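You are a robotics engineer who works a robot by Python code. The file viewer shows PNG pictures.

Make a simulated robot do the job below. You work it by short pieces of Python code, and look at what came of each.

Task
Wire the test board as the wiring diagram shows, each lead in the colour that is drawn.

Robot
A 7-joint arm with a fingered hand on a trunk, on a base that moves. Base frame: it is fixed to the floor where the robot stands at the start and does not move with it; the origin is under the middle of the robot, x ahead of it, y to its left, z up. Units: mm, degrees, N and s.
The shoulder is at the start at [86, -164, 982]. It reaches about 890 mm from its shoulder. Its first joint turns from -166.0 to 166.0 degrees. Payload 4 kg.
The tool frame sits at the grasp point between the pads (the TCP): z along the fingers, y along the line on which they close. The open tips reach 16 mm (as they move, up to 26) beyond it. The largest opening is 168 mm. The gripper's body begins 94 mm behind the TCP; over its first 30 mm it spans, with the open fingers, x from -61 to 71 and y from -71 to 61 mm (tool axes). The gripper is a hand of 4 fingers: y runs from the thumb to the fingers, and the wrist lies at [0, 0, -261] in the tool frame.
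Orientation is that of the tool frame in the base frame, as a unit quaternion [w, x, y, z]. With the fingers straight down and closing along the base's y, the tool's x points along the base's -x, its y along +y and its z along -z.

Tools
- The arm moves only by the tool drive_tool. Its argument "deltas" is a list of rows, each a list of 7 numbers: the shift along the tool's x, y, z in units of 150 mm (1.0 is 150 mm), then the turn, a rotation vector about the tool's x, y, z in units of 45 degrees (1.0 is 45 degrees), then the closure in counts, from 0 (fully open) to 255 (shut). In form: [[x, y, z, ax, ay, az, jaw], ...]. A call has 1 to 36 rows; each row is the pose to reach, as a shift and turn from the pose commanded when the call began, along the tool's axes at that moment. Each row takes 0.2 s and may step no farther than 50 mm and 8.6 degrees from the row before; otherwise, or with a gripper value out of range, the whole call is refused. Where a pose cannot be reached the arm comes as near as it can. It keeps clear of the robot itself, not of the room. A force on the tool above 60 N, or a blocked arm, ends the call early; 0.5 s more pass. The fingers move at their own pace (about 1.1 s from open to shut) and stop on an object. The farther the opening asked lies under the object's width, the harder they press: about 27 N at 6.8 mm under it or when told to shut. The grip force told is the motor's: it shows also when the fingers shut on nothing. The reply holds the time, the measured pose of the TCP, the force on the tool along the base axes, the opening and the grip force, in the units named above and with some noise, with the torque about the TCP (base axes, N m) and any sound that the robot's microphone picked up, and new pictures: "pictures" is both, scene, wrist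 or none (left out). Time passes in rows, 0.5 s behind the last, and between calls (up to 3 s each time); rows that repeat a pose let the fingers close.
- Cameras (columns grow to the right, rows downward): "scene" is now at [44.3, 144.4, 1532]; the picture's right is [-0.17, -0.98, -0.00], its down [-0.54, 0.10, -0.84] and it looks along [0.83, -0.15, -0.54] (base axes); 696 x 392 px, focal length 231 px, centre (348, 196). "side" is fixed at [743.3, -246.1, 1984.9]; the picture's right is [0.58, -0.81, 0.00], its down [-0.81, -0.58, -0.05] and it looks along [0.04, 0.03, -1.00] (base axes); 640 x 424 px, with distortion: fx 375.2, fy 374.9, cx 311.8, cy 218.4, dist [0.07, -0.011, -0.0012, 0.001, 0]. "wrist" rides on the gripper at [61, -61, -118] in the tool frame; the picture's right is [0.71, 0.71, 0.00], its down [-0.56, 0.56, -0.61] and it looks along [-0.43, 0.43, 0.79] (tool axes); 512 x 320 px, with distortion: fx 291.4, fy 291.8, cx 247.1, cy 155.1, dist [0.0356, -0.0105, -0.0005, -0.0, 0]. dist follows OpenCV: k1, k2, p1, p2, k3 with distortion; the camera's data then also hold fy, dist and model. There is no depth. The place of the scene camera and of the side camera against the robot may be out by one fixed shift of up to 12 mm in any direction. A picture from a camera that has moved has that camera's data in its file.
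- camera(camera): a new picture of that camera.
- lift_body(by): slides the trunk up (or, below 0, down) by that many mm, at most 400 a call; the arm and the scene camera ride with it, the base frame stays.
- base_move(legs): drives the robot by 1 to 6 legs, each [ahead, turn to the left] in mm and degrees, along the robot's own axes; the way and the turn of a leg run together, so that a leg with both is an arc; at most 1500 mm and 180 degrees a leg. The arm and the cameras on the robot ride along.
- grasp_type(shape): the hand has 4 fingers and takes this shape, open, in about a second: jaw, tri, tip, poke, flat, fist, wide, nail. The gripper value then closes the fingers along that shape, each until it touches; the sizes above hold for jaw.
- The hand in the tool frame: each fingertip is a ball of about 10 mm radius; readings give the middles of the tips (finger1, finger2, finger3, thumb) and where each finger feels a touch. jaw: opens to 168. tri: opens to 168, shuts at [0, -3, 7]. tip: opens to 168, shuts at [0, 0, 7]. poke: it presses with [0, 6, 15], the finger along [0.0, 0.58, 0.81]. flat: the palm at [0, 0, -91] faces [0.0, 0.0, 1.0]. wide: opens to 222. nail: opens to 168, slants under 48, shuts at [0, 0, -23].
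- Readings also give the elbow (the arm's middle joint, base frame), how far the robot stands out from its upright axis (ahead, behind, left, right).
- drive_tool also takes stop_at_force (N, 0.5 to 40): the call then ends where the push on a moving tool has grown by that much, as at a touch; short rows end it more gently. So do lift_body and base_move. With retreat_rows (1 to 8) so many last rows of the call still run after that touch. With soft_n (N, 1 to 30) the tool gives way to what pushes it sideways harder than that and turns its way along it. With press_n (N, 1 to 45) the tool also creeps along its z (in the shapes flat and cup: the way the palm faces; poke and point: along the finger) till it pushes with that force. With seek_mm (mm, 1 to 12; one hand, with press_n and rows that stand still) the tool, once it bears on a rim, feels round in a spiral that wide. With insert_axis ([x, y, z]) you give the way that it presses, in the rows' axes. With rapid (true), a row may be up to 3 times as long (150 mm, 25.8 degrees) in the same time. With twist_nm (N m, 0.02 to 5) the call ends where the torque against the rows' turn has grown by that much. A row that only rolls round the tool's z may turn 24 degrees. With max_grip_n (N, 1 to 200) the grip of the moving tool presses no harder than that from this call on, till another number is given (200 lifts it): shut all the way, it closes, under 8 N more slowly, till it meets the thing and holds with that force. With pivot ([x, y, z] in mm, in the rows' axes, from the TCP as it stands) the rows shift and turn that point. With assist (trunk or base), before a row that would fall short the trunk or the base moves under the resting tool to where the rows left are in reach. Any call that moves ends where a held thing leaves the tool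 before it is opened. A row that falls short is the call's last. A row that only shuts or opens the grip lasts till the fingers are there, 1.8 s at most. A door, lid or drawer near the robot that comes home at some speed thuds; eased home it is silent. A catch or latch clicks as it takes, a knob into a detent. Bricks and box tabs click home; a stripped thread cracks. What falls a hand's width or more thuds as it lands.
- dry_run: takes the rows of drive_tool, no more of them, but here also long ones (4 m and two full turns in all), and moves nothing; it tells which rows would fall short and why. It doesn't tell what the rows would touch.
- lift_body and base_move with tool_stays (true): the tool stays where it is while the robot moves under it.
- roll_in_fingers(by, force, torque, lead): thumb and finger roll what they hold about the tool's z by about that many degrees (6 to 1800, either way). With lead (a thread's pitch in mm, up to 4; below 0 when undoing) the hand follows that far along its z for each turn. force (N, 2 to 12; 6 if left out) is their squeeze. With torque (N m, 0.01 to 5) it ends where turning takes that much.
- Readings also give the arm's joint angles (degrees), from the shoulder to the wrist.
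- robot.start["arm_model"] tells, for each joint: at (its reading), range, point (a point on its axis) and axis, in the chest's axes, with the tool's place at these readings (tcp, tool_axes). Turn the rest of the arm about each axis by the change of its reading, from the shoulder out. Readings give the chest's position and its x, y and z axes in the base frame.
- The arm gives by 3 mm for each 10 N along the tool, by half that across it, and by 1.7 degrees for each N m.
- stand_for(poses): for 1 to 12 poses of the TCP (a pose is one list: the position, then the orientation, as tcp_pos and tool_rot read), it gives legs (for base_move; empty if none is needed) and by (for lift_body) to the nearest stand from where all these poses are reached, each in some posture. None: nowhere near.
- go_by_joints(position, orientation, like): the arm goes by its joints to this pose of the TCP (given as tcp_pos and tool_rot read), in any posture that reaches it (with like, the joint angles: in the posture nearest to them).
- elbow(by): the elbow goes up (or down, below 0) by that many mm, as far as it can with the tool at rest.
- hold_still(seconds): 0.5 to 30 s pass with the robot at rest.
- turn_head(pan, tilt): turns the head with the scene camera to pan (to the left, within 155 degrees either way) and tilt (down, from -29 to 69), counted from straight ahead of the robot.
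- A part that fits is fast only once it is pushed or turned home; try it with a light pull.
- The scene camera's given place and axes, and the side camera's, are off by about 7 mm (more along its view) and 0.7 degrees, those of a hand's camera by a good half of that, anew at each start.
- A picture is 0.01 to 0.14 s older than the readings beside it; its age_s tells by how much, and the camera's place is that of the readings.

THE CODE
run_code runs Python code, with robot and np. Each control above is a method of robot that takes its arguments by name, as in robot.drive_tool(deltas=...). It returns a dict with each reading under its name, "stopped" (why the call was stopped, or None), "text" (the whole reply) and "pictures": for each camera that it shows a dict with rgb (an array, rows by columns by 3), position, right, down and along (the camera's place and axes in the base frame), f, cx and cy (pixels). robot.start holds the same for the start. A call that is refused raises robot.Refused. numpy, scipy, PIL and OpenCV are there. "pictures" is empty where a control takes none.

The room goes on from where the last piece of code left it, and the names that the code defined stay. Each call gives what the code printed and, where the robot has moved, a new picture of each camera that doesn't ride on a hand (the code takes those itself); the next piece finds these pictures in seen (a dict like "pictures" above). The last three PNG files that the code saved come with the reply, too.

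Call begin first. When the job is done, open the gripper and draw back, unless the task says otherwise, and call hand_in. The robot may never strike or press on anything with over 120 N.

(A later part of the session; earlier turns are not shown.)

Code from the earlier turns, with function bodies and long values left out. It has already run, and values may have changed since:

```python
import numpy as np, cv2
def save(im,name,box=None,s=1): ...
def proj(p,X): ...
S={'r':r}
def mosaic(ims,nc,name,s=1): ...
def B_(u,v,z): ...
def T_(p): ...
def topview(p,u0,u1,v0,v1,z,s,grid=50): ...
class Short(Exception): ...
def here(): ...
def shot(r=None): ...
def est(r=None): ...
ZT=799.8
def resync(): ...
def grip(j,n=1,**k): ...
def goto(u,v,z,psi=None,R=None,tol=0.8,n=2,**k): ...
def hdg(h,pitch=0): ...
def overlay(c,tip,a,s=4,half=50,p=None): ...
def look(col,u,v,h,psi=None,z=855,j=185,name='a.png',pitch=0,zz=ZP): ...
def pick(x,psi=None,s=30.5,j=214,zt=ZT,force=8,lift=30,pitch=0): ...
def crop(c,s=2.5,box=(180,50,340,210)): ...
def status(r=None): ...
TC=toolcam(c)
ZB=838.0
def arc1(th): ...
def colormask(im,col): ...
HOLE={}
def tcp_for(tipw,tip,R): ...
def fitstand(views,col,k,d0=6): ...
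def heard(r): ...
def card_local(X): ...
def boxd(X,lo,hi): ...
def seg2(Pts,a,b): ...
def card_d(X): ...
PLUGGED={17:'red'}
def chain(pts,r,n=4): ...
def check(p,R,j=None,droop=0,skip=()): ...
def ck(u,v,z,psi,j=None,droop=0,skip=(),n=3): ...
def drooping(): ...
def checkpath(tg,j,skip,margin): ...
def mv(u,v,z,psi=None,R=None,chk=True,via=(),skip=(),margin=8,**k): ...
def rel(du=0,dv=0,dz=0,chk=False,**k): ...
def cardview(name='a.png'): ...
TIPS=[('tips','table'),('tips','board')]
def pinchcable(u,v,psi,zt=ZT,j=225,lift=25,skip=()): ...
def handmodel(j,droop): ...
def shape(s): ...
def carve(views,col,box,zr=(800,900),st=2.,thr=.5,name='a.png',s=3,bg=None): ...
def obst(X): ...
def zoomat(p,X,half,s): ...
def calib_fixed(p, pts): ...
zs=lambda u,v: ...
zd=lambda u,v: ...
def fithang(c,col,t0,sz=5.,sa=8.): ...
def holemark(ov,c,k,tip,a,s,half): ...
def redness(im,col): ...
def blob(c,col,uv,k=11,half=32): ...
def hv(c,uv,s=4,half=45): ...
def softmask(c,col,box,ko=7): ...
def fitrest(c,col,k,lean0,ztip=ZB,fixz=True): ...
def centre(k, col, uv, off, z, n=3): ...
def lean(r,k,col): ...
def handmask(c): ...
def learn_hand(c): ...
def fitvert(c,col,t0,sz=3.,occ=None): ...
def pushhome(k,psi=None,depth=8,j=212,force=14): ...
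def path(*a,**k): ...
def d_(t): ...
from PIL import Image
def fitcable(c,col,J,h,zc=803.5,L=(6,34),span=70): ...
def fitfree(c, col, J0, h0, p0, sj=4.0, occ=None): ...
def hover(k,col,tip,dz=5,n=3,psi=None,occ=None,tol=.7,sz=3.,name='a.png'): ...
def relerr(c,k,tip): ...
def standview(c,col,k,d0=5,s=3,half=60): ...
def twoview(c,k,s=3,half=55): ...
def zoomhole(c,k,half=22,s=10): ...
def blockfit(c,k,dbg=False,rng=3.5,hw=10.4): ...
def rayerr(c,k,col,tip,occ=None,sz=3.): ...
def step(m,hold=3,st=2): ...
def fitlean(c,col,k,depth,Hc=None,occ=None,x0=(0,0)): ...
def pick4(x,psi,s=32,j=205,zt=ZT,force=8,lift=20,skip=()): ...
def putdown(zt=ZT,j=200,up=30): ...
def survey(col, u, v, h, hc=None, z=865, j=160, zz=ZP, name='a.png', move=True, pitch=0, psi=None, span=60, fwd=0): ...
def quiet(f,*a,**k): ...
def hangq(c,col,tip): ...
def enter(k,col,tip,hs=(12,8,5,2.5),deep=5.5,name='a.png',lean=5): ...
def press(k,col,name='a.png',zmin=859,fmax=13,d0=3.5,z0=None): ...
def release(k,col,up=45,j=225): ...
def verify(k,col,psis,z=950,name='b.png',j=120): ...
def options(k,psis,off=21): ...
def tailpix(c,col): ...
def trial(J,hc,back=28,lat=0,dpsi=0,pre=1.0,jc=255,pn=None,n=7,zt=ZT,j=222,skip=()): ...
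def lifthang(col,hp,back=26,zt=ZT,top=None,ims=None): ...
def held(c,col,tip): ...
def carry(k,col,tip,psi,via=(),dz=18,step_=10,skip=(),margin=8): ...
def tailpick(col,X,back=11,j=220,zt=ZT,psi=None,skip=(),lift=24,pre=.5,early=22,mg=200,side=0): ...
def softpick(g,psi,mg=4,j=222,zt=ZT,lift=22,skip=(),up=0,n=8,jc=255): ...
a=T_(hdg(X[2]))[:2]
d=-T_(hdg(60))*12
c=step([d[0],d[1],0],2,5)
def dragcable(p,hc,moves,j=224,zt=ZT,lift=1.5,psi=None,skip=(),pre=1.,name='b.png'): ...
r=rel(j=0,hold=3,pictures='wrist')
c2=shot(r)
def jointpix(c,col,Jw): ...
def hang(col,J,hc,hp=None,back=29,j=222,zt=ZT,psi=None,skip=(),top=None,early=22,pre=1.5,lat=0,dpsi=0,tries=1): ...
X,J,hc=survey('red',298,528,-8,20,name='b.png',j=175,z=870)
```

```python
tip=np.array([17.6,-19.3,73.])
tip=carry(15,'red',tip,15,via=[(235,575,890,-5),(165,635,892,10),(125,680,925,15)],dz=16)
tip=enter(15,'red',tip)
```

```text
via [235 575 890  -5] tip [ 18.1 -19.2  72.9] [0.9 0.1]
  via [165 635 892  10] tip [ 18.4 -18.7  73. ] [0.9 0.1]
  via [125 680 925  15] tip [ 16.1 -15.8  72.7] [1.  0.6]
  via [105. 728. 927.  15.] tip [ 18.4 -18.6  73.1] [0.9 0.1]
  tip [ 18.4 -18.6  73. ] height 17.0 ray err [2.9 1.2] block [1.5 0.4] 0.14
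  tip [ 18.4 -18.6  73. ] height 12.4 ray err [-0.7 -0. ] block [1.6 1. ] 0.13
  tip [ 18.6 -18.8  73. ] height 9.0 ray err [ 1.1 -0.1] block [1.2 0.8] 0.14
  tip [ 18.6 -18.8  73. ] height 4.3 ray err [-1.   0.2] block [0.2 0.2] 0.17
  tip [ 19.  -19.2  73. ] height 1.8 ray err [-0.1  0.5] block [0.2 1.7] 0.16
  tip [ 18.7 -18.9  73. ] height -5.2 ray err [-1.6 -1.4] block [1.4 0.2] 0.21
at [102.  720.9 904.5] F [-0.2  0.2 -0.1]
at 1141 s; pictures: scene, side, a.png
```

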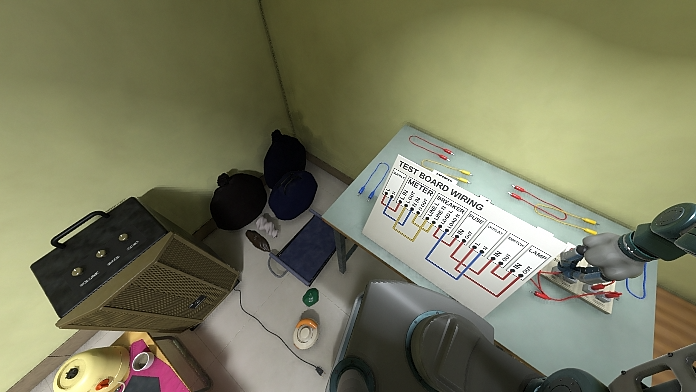

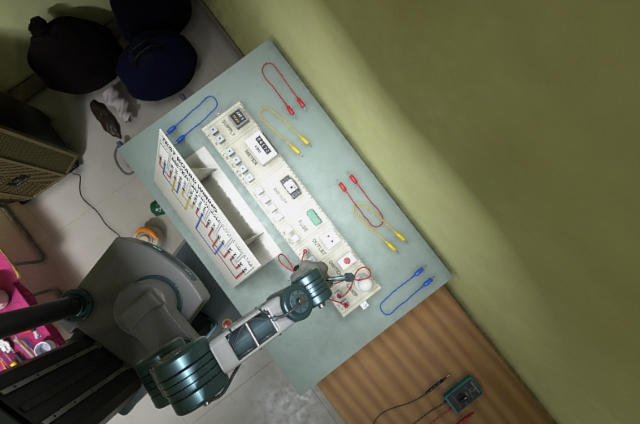

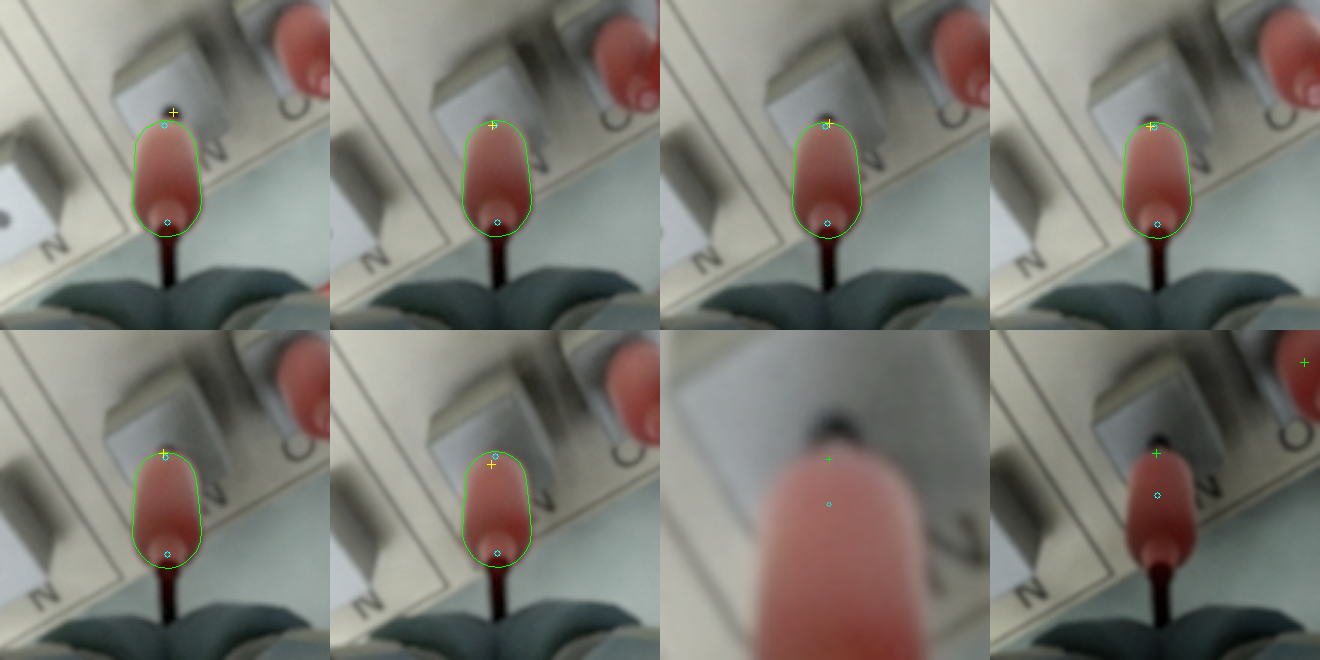

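```python
c=shot();t2,e,d,hh,ov=rayerr(c,15,'red',tip,sz=.5);t3,a3=fithang(c,'red',tip,2,8)
mosaic([ov,overlay(c,t3,a3,3,55,p=TC)],2,'a.png',1.4)
```

```text
tip [ 19.5 -19.6  72.9] height -5.9 ray err [0.8 2.5] block [1.  1.8] 0.19
tip tool [ 21.3 -20.5  72.5] world [116.9 746.5 832.5] lean deg (tip toward u,v) [2.4 2.4]
at 1141 s; pictures: a.png
```

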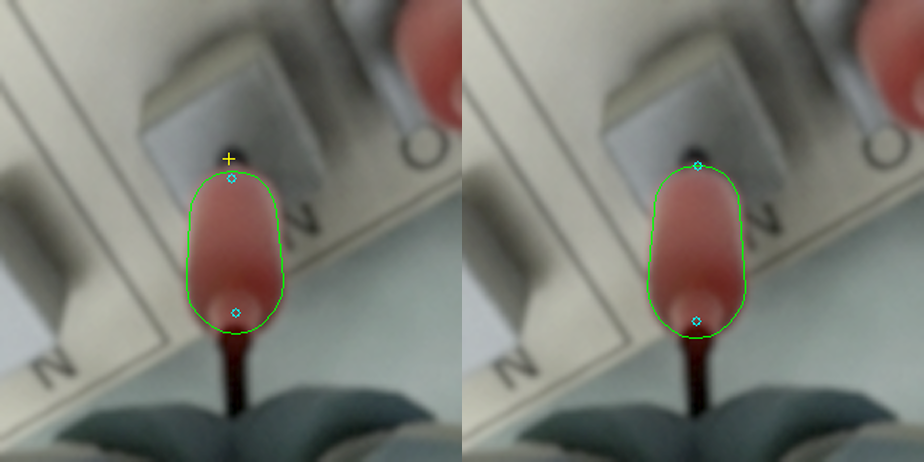

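```python
b=-T_(hdg(60))
c=step(b*5+[0,0,-2],3);z1=zoomhole(c,15,16,14);c2=shot();c3=shot()
avg=dict(c);avg['rgb']=np.mean([c['rgb'],c2['rgb'],c3['rgb']],0).astype(np.uint8)
mosaic([zoomhole(avg,15,16,14),cv2.resize(hv(c,proj(c,B_(*(HOLE[15]+[0,0,25])))[0],4,55),(448,448))],2,'a.png');print(est())
```

```text
[ 99.9 716.5 903. ]
at 1142 s; pictures: scene, side, a.png
```

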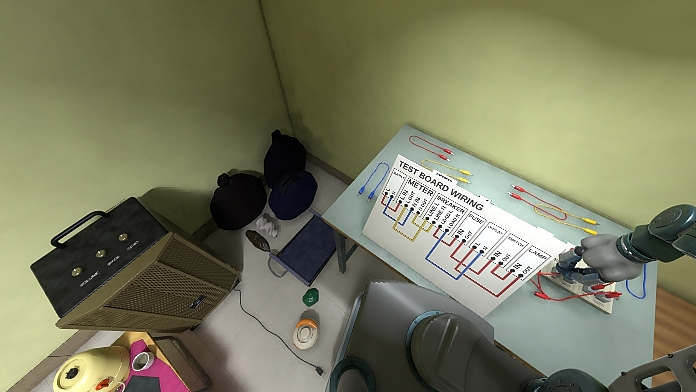

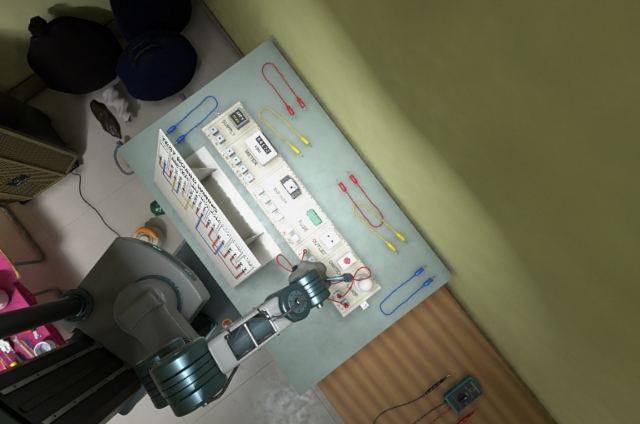

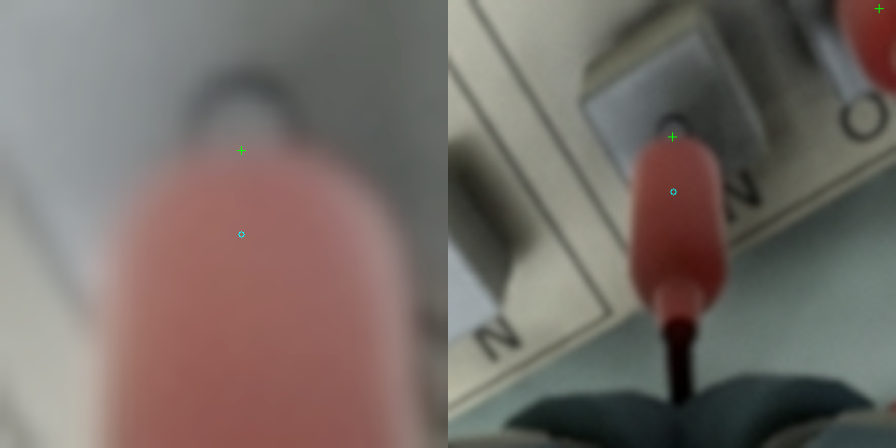

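```python
c=step(-b*7,2)
snap=press(15,'red')
if snap:
    c=step([0,0,-1.5]);print(T_(S['r']['mean force']));release(15,'red',up=55,j=230)
```

```text
z899 F0.3 ln1,-1 | z898 F-0.1 ln4,-3 | z895 F0.2 ln-1,-4 | z890 F0.1 ln-3,2 | z888 F0.8 ln-2,-0 | z886 F0.8 ln-2,1 | z883 F1.4 ln0,1 | z880 F2.7 ln-0,-0 | z878 F3.9 ln-1,-2 | z876 F2.7 ln1,1 | z875 F3.7 ln-0,1 | z873 F3.2 ln-0,8 | z871 F2.8 ln1,-0 | z870 F4.3 ln-1,-0 | z867 F5.0 ln-2,-2 | z864 F3.9 ln-3,-1 | z863 F3.8 ln-4,-4 | z861 F4.1 ln-4,-4 | z858 F3.7 ln-3,-3
at [106.5 728.9 858.4] F [-0.4 -1.   3.7] snap False
at 1165 s; pictures: scene, side, a.png
```

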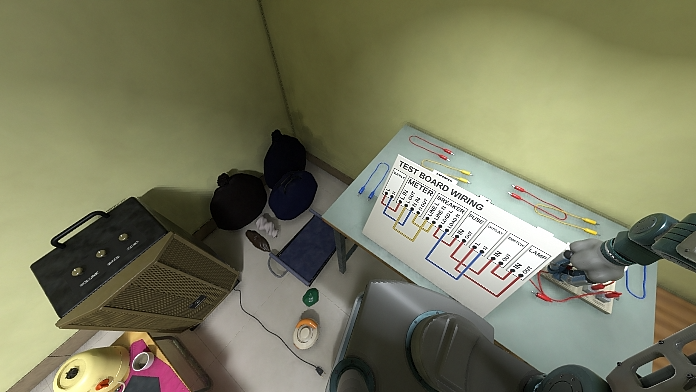

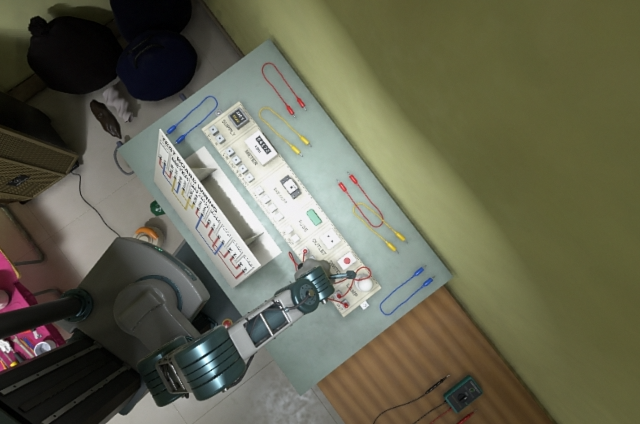

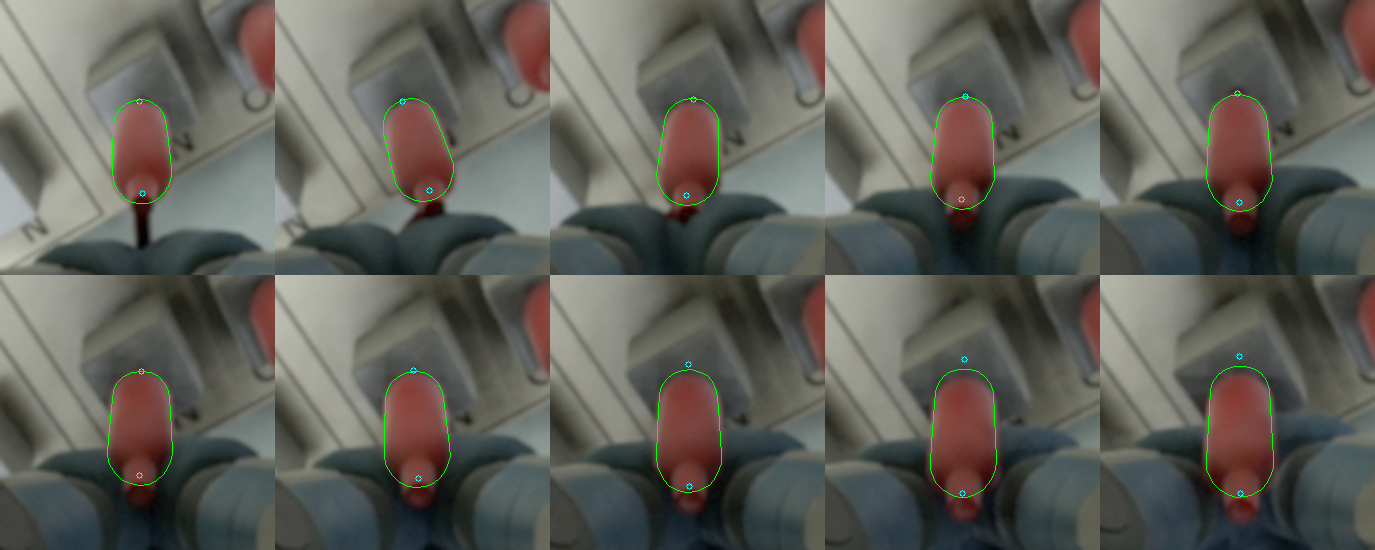

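```python
r=rel(dz=4,step=2,hold=2);print(T_(r['mean force']))
r=grip(226,4);r=rel(dz=62,step=4,hold=1,stop_at_force=3);resync();print(est(),r['stopped'])
r=rel(j=170,hold=3,pictures='wrist');c1=shot(r)
r=mv(116,735,935,60,hold=2,pictures='wrist');c2=shot(r)
x,t,a=fitstand([c1,c2],'red',15,8);mosaic([overlay(c1,t,a,4,55),overlay(c2,t,a,4,55)],2,'a.png')
print(ck(116.3,747.6,874,45,212),ck(116.3,747.6,860,45,232))
```

```text
[-0.6 -0.7  2.1]
[107.2 729.4 922.4] None
socket 15 lean at top u,v; depth; shift [ 0.6  0.4 11.4  0.7  0.1]
[(6.8, 'f1tip', 'plug16'), (20.0, 'thumbtip', 'blocks'), (36.7, 'f1tip', 'switch')] [(5.0, 'thumbtip', 'blocks'), (6.8, 'f1', 'plug16'), (27.0, 'f2tip', 'board')]
at 1175 s; pictures: scene, side, a.png
```

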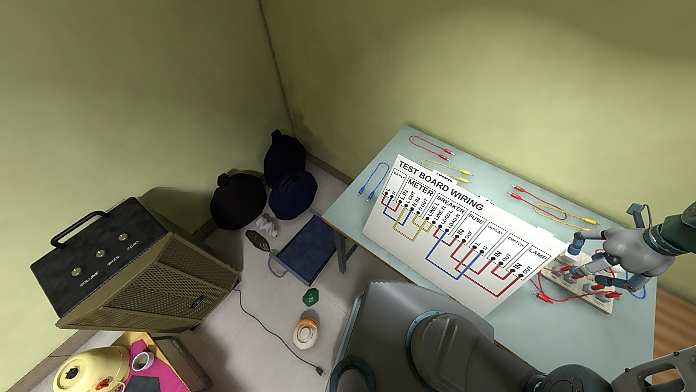

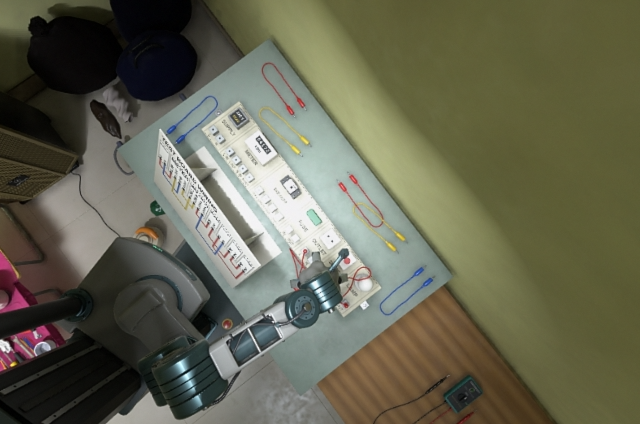

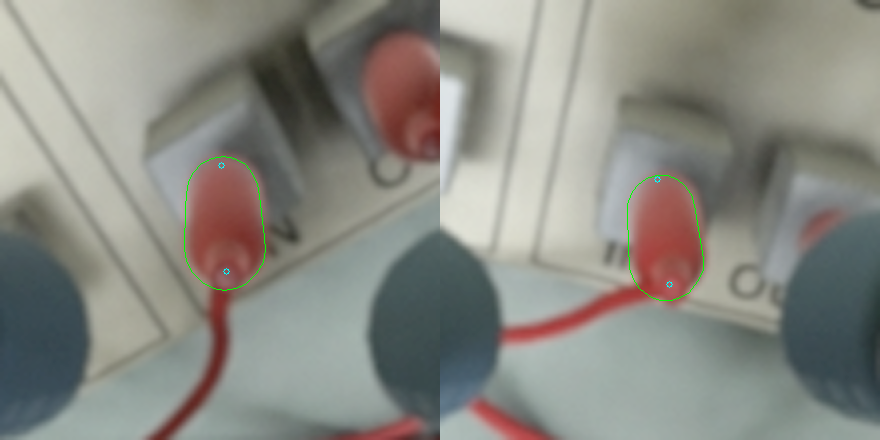

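```python
def pushhome(k,col,psi,depth=8,j=212,force=14,s=38,off=(0,0)):
    h=HOLE[k]+[off[0],off[1],0];zg=ZB+s-depth+7;sk=[('*','plug%d'%k)]
    goto(h[0],h[1],zg+42,psi,j=j,step=10,hold=1,skip=sk)
    r=mv(h[0],h[1],zg,step=4,stop_at_force=3,skip=sk)
    if est()[2]>zg+3.5: status();raise Short('met something')
    r=grip(255,6,max_grip_n=force);status();snap=False;log=[]
    for i in range(14):
        r=rel(dz=-2,hold=3,step=2);F=T_(r['mean force']);hd=heard(r);log.append('z%.0f F%.1f%s'%(est()[2],F[2],' SNAP' if hd else ''))
        snap=snap or any('snap' in x for x in hd)
        if (snap and F[2]>13) or F[2]>20 or est()[2]<ZB+19: break
    print(' | '.join(log))
    for i in range(5):
        if F[2]<3: break
        r=rel(dz=min(6,F[2]*.35),step=2,hold=2);F=T_(r['mean force'])
    r=grip(j,3,max_grip_n=200);r=rel(dz=60,step=5,hold=1,stop_at_force=3);resync();PLUGGED[k]=col;print('up at',est(),r['stopped'])
    return snap
snap=pushhome(15,'red',45,10.5,off=(.7,.3))
x=verify(15,'red',[45,100],z=960,j=170)
r=mv(120,700,1010,45,j=120,step=25);r=rel(j=0,hold=3,pictures='wrist');c2=shot(r)
Image.fromarray(topview(c2,-50,300,480,740,803,2.5,50)).save('a.png')
```

```text
at [116.9 748.  872.6] gap 5.7 grip 9.3 F [-0.3 -0.4  0.4] tips [[14, 0, 8], [0, 13, 7], [-13, 0, 9], [1, -13, 6]] touch [[7.0, 1.2, 7.0], [-1.7, 5.9, 7.2], [-5.0, -0.7, 8.0], [0.7, -5.7, 5.7]] 
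z872 F2.1 | z872 F6.6 | z871 F10.1 | z868 F8.0 SNAP | z867 F10.9 | z867 F15.0
up at [118.1 748.7 927.3] None
socket 15 lean at top u,v; depth; shift [-0.5  1.5 15.4  0.3  0.1]
at 1199 s; pictures: scene, side, b.png, a.png
```

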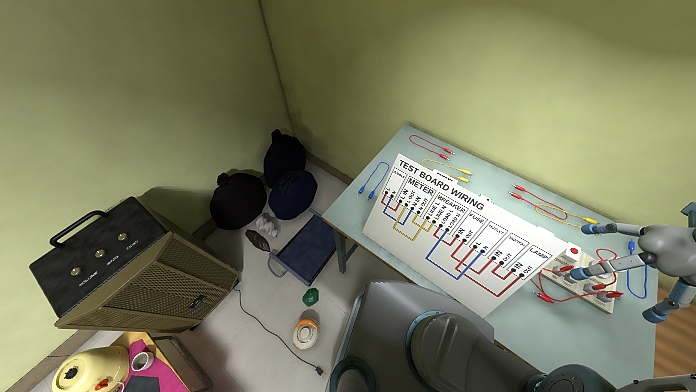

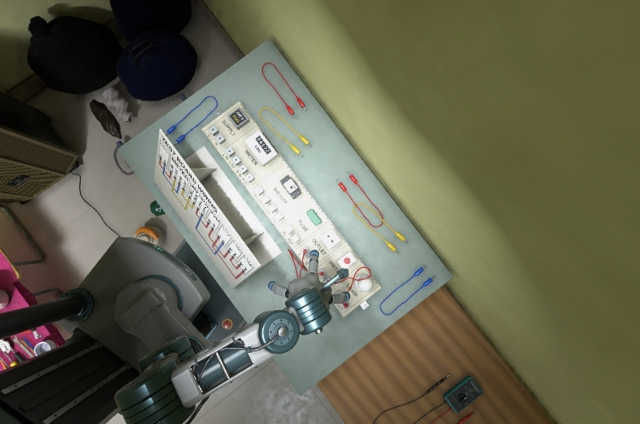

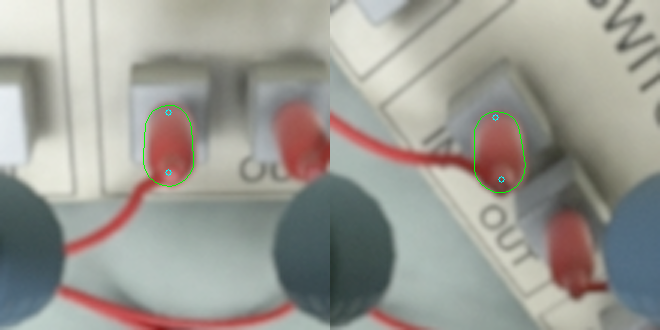

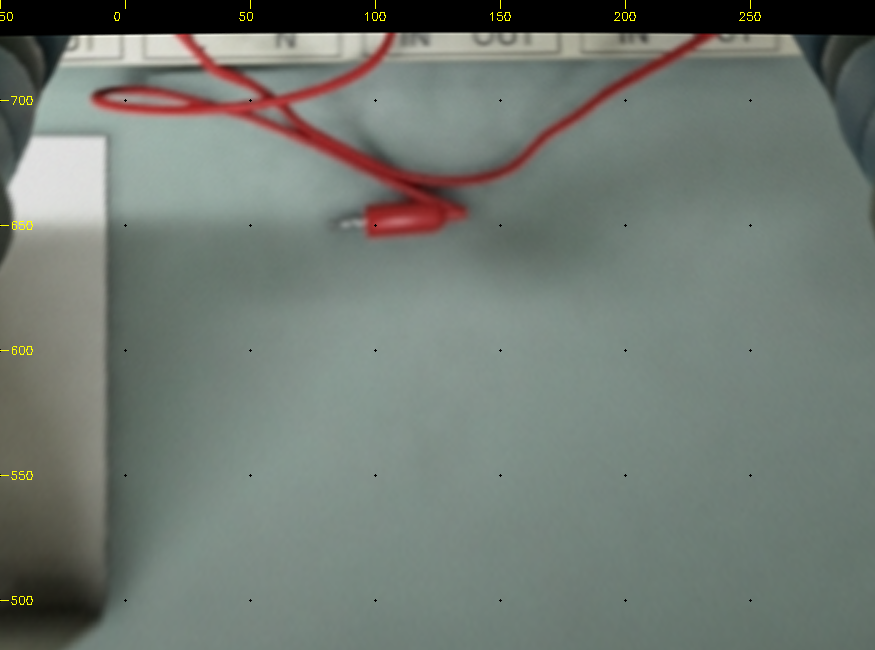

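```python
def nest(X,psi,j=234,zt=ZT,s=32,skip=(),f=2.0):
    a=T_(hdg(X[2]))[:2];g=X[:2]-(s-30)*a
    goto(g[0],g[1],zt+42,psi,j=j,step=15,hold=1,skip=TIPS+list(skip),tol=.7)
    r=quiet(mv,g[0],g[1],zt+16,chk=False,step=3,stop_at_force=f)
    r=rel(dz=-.7,hold=2,pictures='wrist');print('nested at',est(),'F',T_(r['mean force']));return shot(r)
def slide(moves,name='b.png',skip=(),step_=8):
    ims=[]
    for w in moves:
        r=mv(w[0],w[1],here()[2],*w[2:],step=step_,ang=4,skip=TIPS+list(skip),pictures='wrist',hold=1);ims.append(crop(shot(r),1.4,(120,20,380,260)));print('  ',est(),T_(r['force']))
    mosaic(ims,len(ims),name)
grip(170,4)
X,J,hc=survey('red',112,652,185,name='c.png',j=175,z=880,psi=50,fwd=-5)
c=nest(X,X[2]-135)
slide([(113,620),(125,590)])
```

```text
plug [114.5 654.7 186. ] q 0.86 joint [141.3 657.5 806. ] cable heading 221 through [139.3 659.8] q 0.69
nested at [114.3 654.7 821.8] F [ 0.3 -0.1  2.5]
   [111.9 620.7 823.3] [-0.8  0.4  1.7]
   [125.1 590.  822.2] [-0.7  0.7  1.8]
at 1211 s; pictures: scene, side, c.png, b.png
```

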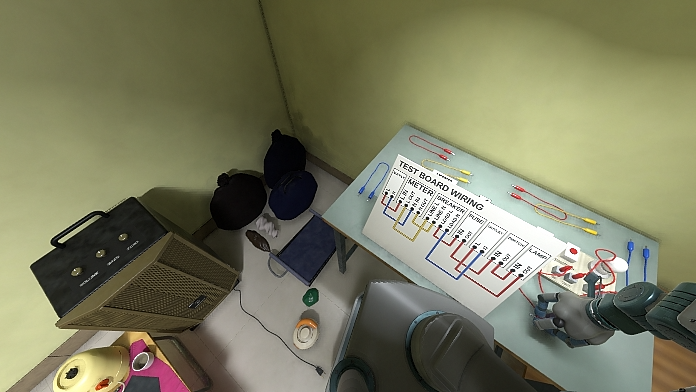

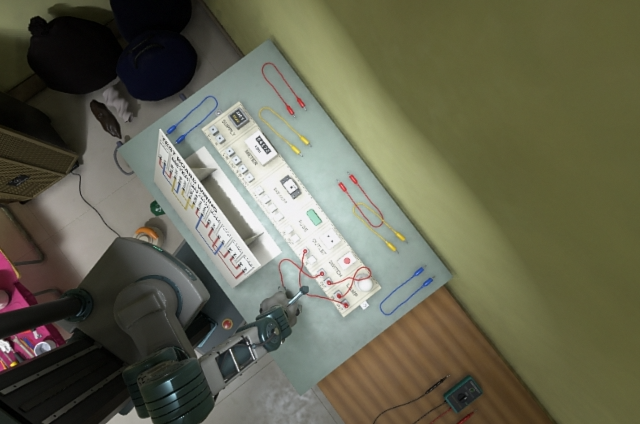

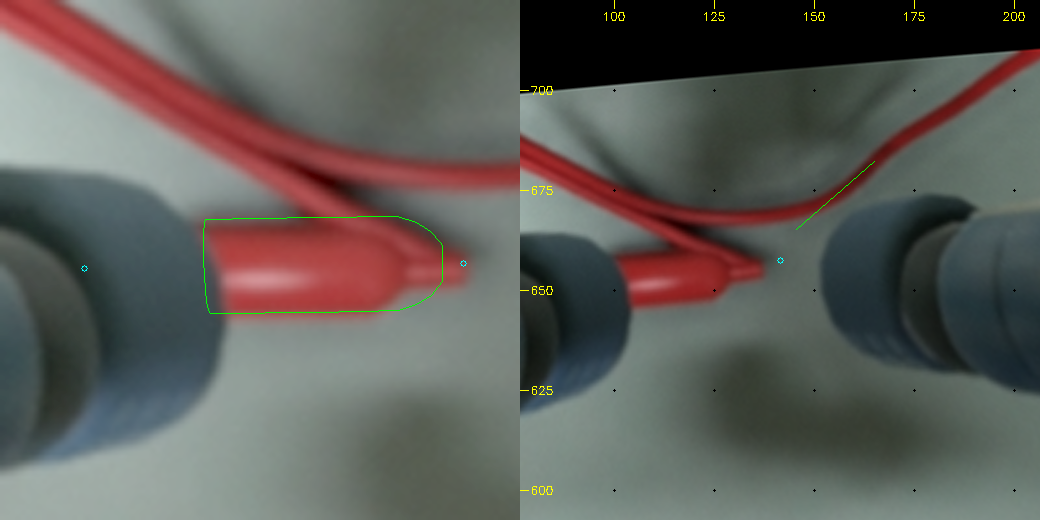

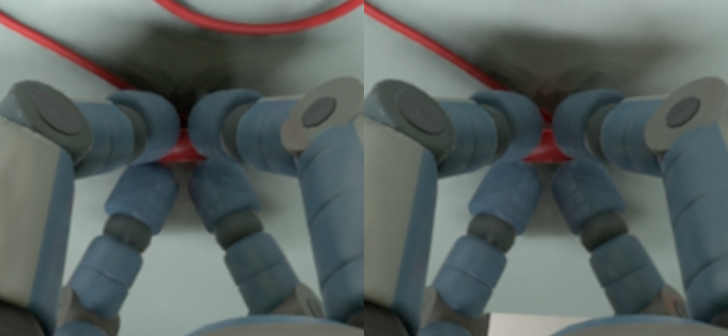

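```python
def sideview(u0,u1,v0,v1,s=2,z=803):
    p=robot.camera(camera='side')['pictures']['side'];return topview(p,u0,u1,v0,v1,z,s,50)
slide([(190,545),(235,520),(215,495),(160,500)])
save(shot()['rgb'],'c.png',s=1.4)
Image.fromarray(sideview(-50,380,460,800)).save('a.png')
```

```text
[189.7 545.5 821.2] [-0.8  0.5  3. ]
   [235.7 521.  821.4] [-0.6  0.5  2.3]
   [216.2 493.6 821.8] [0.7 1.8 2.9]
   [160.9 500.2 822.2] [-0.2 -0.9  1.3]
at 1220 s; pictures: scene, side, b.png, c.png, a.png
```

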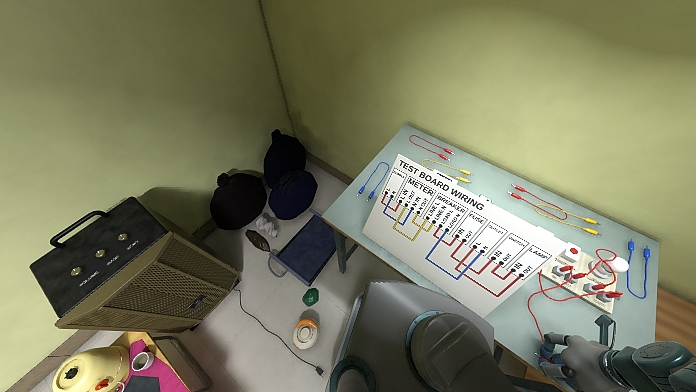

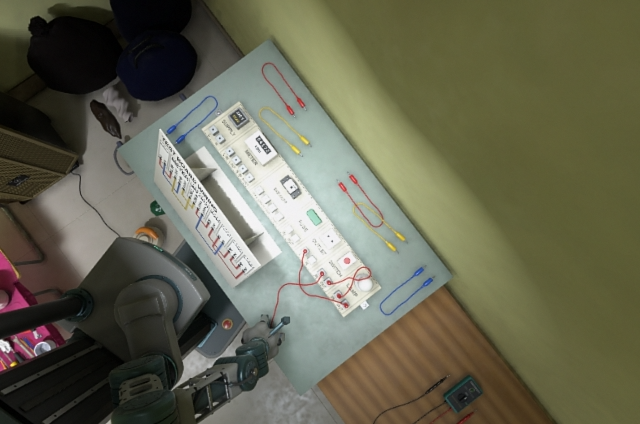

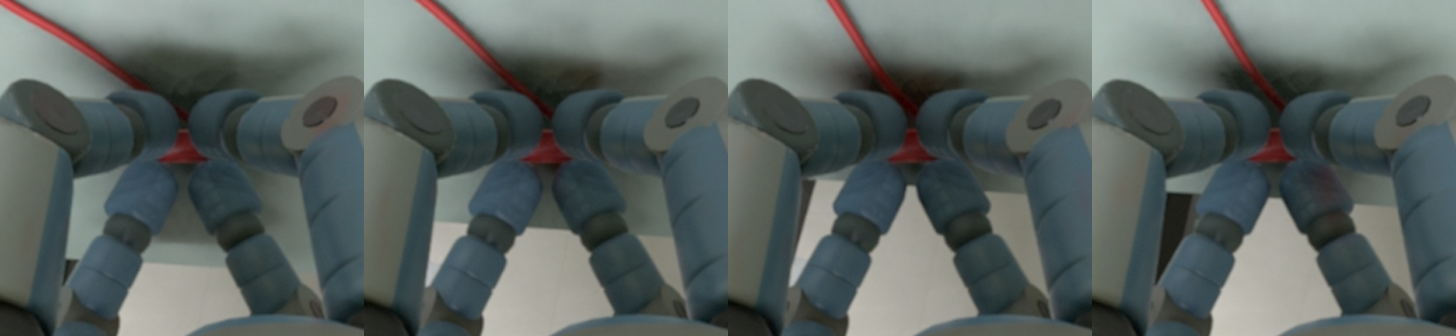

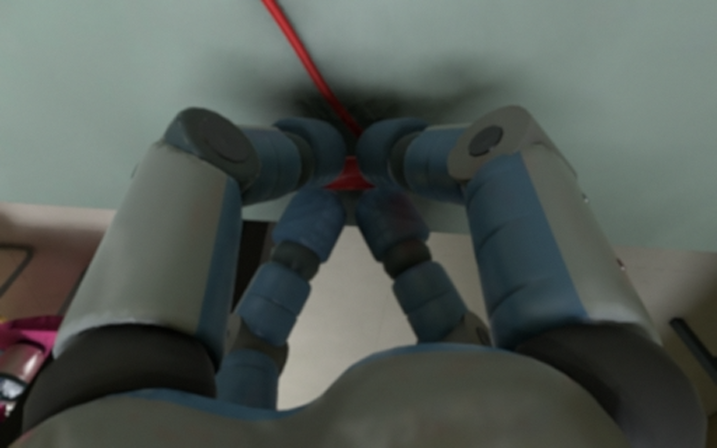

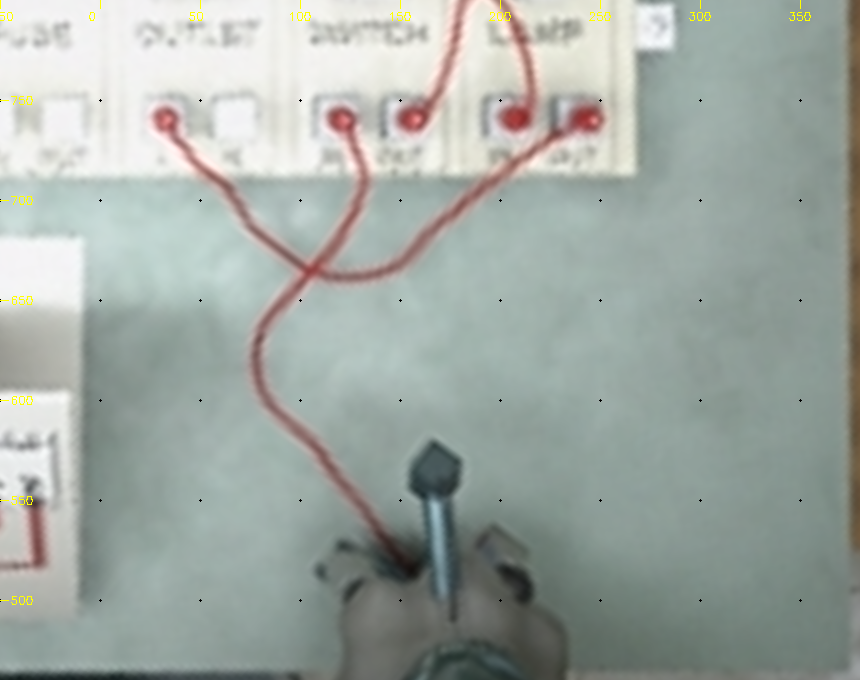

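```python
slide([(200,535)])
r=rel(dz=70,step=10);resync()
print(ck(210,560,900,6,0))
mv(210,560,900,6);shape('tip')
X=look('red',200,535,186,psi=6,z=860,j=170)
```

```text
[198.  535.3 821.5] [-0.1  0.5  2.5]
[(76.3, 'thumb', 'plug17'), (82.9, 'thumb', 'plug18'), (83.2, 'thumbtip', 'table')]
plug [190.7 534.3 188.7] q 0.96 {'j2': 217, 'up': 292, 'fore': 195, 'hand': 153}
at 1228 s; pictures: scene, side, b.png, a.png
```

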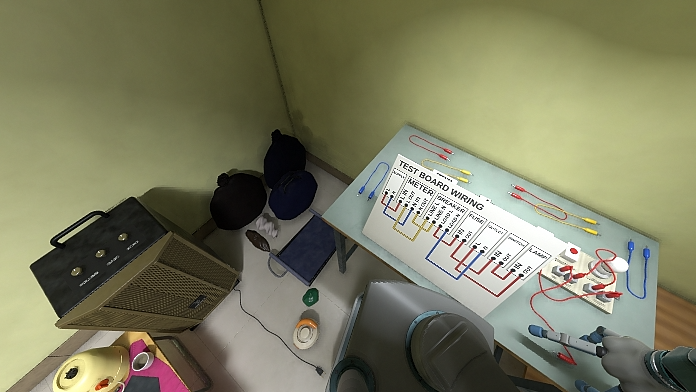

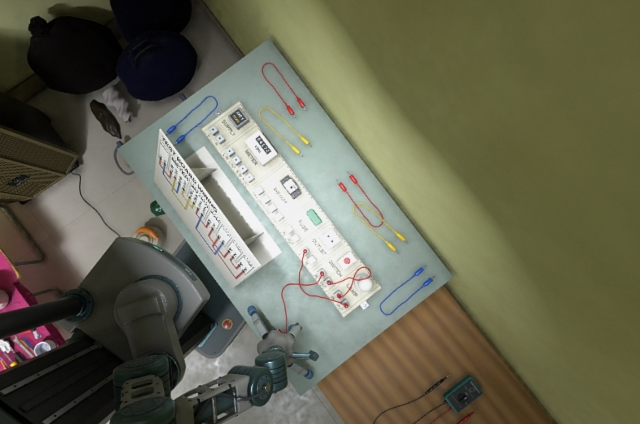

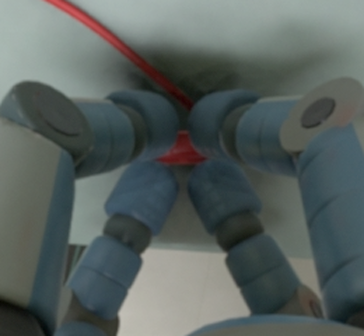

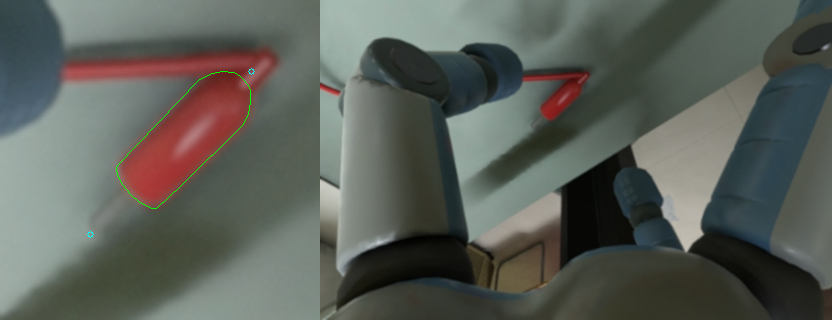

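```python
c=pick(X,psi=X[2]-180,s=26,j=225,lift=25)
r=mv(215,570,900,15,step=12);r=mv(215,590,955,15,step=12,hold=3);status()
Image.fromarray(sideview(-50,380,460,800)).save('a.png')
p=robot.camera(camera='scene')['pictures']['scene'];save(p['rgb'],'b.png',(500,250,696,392),5)
```

```text
at [187.  533.5 818. ] gap 8.6 grip 8.0 F [0.1 0.  0.7] tips [[104, 0, 2], [0, 13, 6], [-104, -1, 2], [0, -12, 6]] touch [None, [0.3, 5.6, 8.9], None, [0.0, -6.3, 8.4]] 
at [186.1 532.1 844. ] gap 8.6 grip 8.0 F [0.4 0.1 0.1] tips [[98, -1, 5], [0, 13, 6], [-98, 0, 5], [0, -12, 6]] touch [None, [0.3, 5.6, 8.2], None, [-0.2, -5.3, 8.4]] 
at [214.8 592.2 954.5] gap 8.7 grip 4.8 F [ 0.1 -0.1 -0. ] tips [[108, 0, 1], [0, 13, 6], [-108, 1, 0], [0, -12, 6]] touch [None, [-0.3, 5.6, 10.3], None, [-1.1, -6.3, 9.2]]
at 1239 s; pictures: scene, side, a.png, b.png
```

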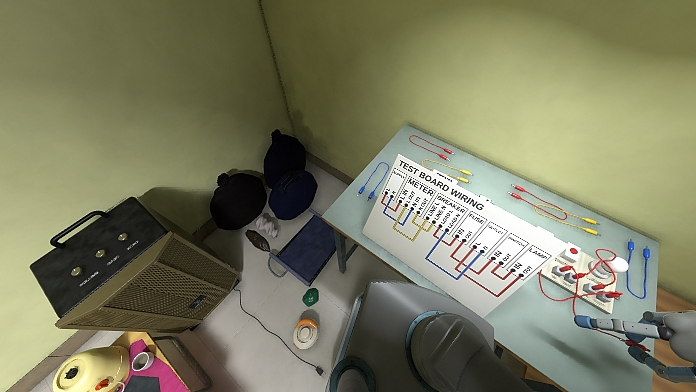

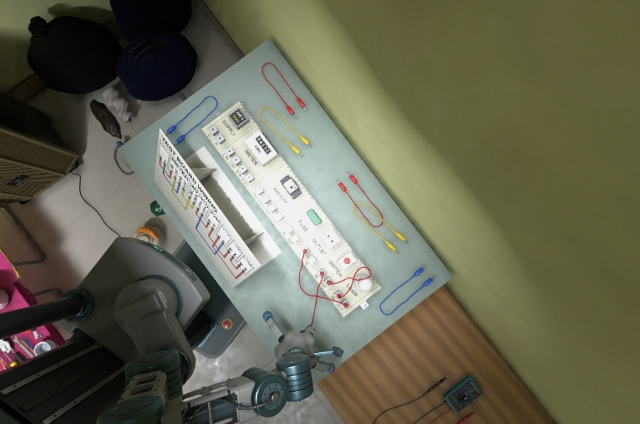

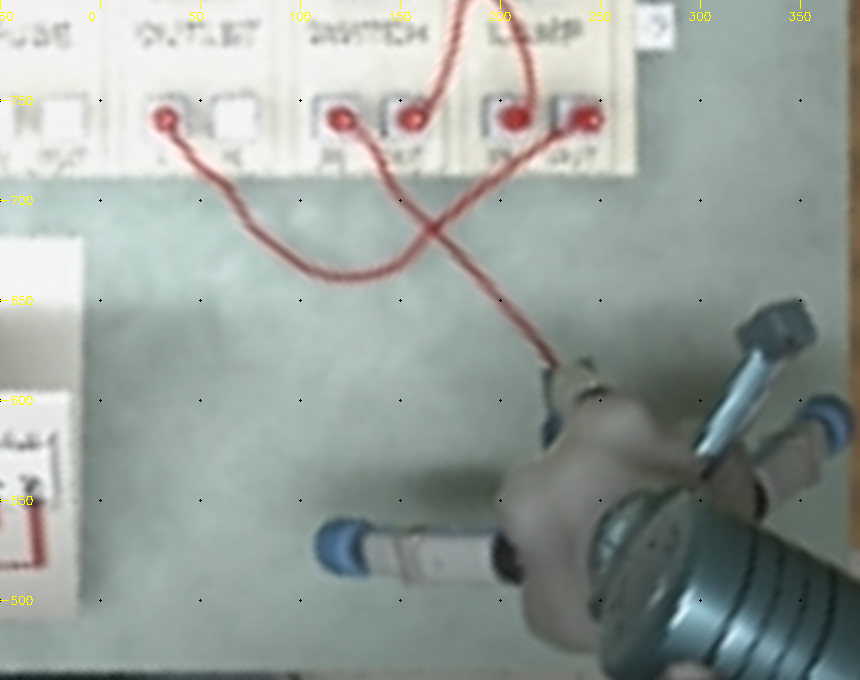

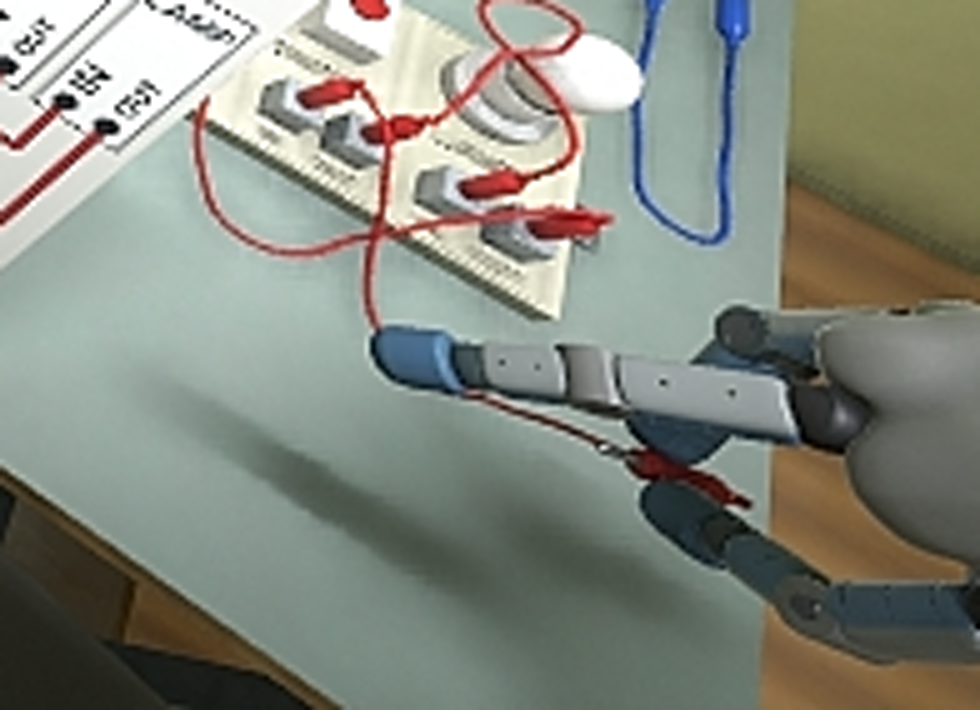

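```python
ims=[]
for w in [(215,585,915,15),(175,570,880,20),(135,560,845,25),(125,575,828,25)]:
    r=mv(*w,step=10,hold=2);ims.append(sideview(0,300,480,780,1.2))
mosaic(ims,4,'a.png');status()
```

```text
stopped: stopped in row 2: the held thing left the tool; the commanded pose is now the measured one | at [214.7 592.1 951.8] F [ 0.1  0.  -0.5]
Traceback (most recent call last):
  File "code166", line 4, in <module>
    r=mv(*w,step=10,hold=2);ims.append(sideview(0,300,480,780,1.2))
  File "code67", line 73, in mv
    if r['stopped'] and 'stop_at_force' not in k: raise Short(r['stopped'])
                                                  ^^^^^^^^^^^^^^^^^^^^^^^^^
Short: stopped in row 2: the held thing left the tool; the commanded pose is now the measured one
at 1240 s; pictures: scene, side
```

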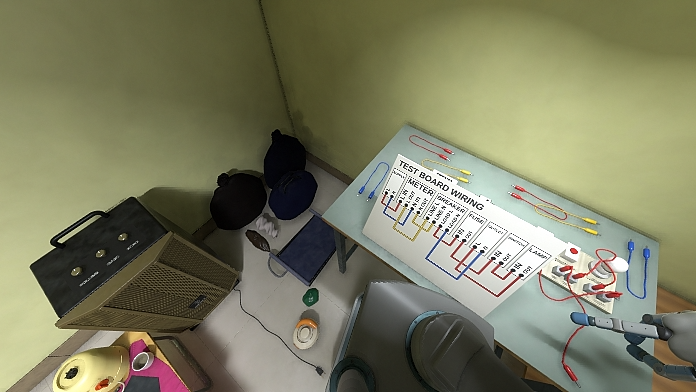

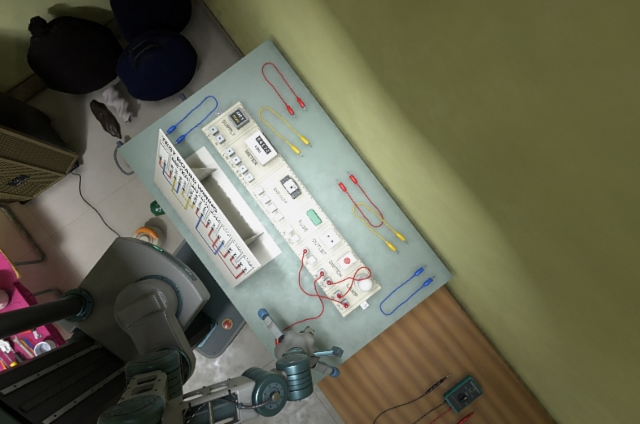

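```python
print(S['r']['text'][:300]);print(heard(S['r']))
resync();r=grip(120,3,max_grip_n=200);mv(215,590,975,15);shape('jaw');resync()
r=mv(190,680,1010,45,step=25,hold=2,pictures='wrist');c2=shot(r)
Image.fromarray(np.hstack([topview(c2,30,330,460,740,803,2.3,50),sideview(30,330,460,740,2.3)])).save('a.png')
```

```text
time_s: 1240.1
tcp_pos: [501.2, -381.5, 952.1]
tool_rot: [0.001, -0.692, 0.722, 0.0]
force: [0.0, -0.1, -0.5]
wrist_torque: [0.02, -0.04, -0.02]
finger_gap: 0.0
grip_force: 3.8
shape: tip
fingertips: [[122.7, 0.3, -11.6], [-0.3, 9.5, 7.3], [-122.5, 0.0, -11.9], [0.8, -8.8, 7.1]]
joint angles: [115.8
[]
at 1245 s; pictures: scene, side, a.png
```

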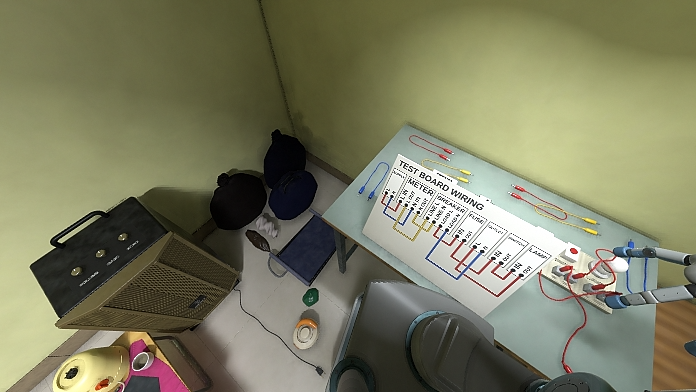

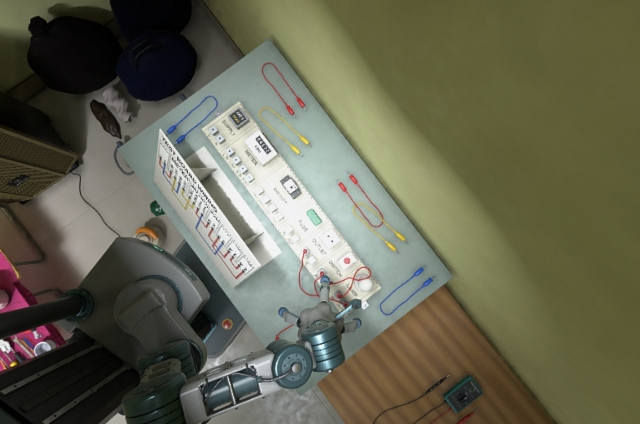

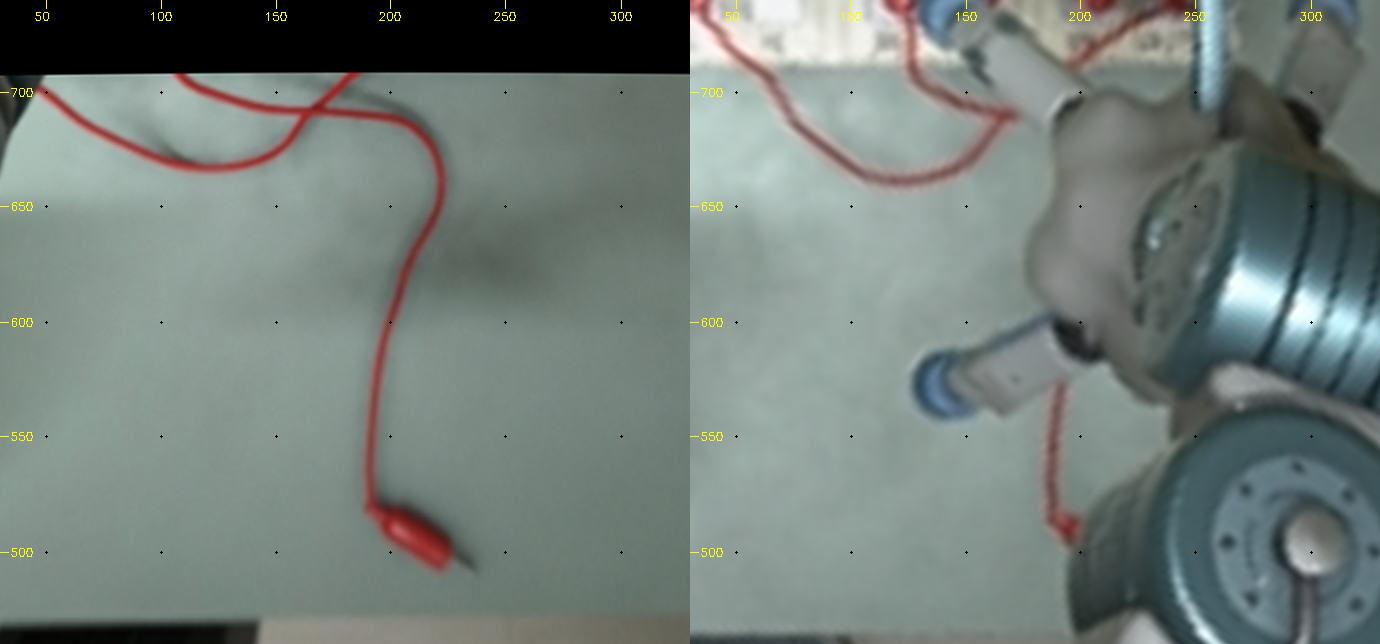

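```python
grip(150,4);mv(210,530,900,105,step=25)
X,J,hc=survey('red',212,506,-35,name='c.png',j=150,z=870,psi=102,fwd=-10)
assert np.hypot(X[0]-212,X[1]-506)<10
mv(212,506,865,190,j=234)
ps=X[2]+225;c=nest(X,ps)
slide([(170,510,ps-50),(125,545,ps-100),(88,600,ps-145)])
r=rel(dz=50,step=10);resync();r=mv(115,615,880,135,j=170,hold=2,pictures='wrist');c=shot(r)
Image.fromarray(topview(c,30,200,540,700,805,3.5,25)).save('a.png')
```

```text
plug [210.9 507.8 -33.5] q 0.95 joint [188.4 522.7 806. ] cable heading -91 through [189.4 522.7] q 0.95
nested at [209.5 509.6 821.9] F [0.4 1.1 1.7]
   [170.4 508.9 822.5] [ 1.  -0.8  2.9]
   [124.4 543.3 821.7] [ 1.2 -1.8  4.5]
   [ 87.5 597.7 821.2] [ 0.7 -1.5  2.3]
at 1272 s; pictures: scene, side, c.png, b.png, a.png
```

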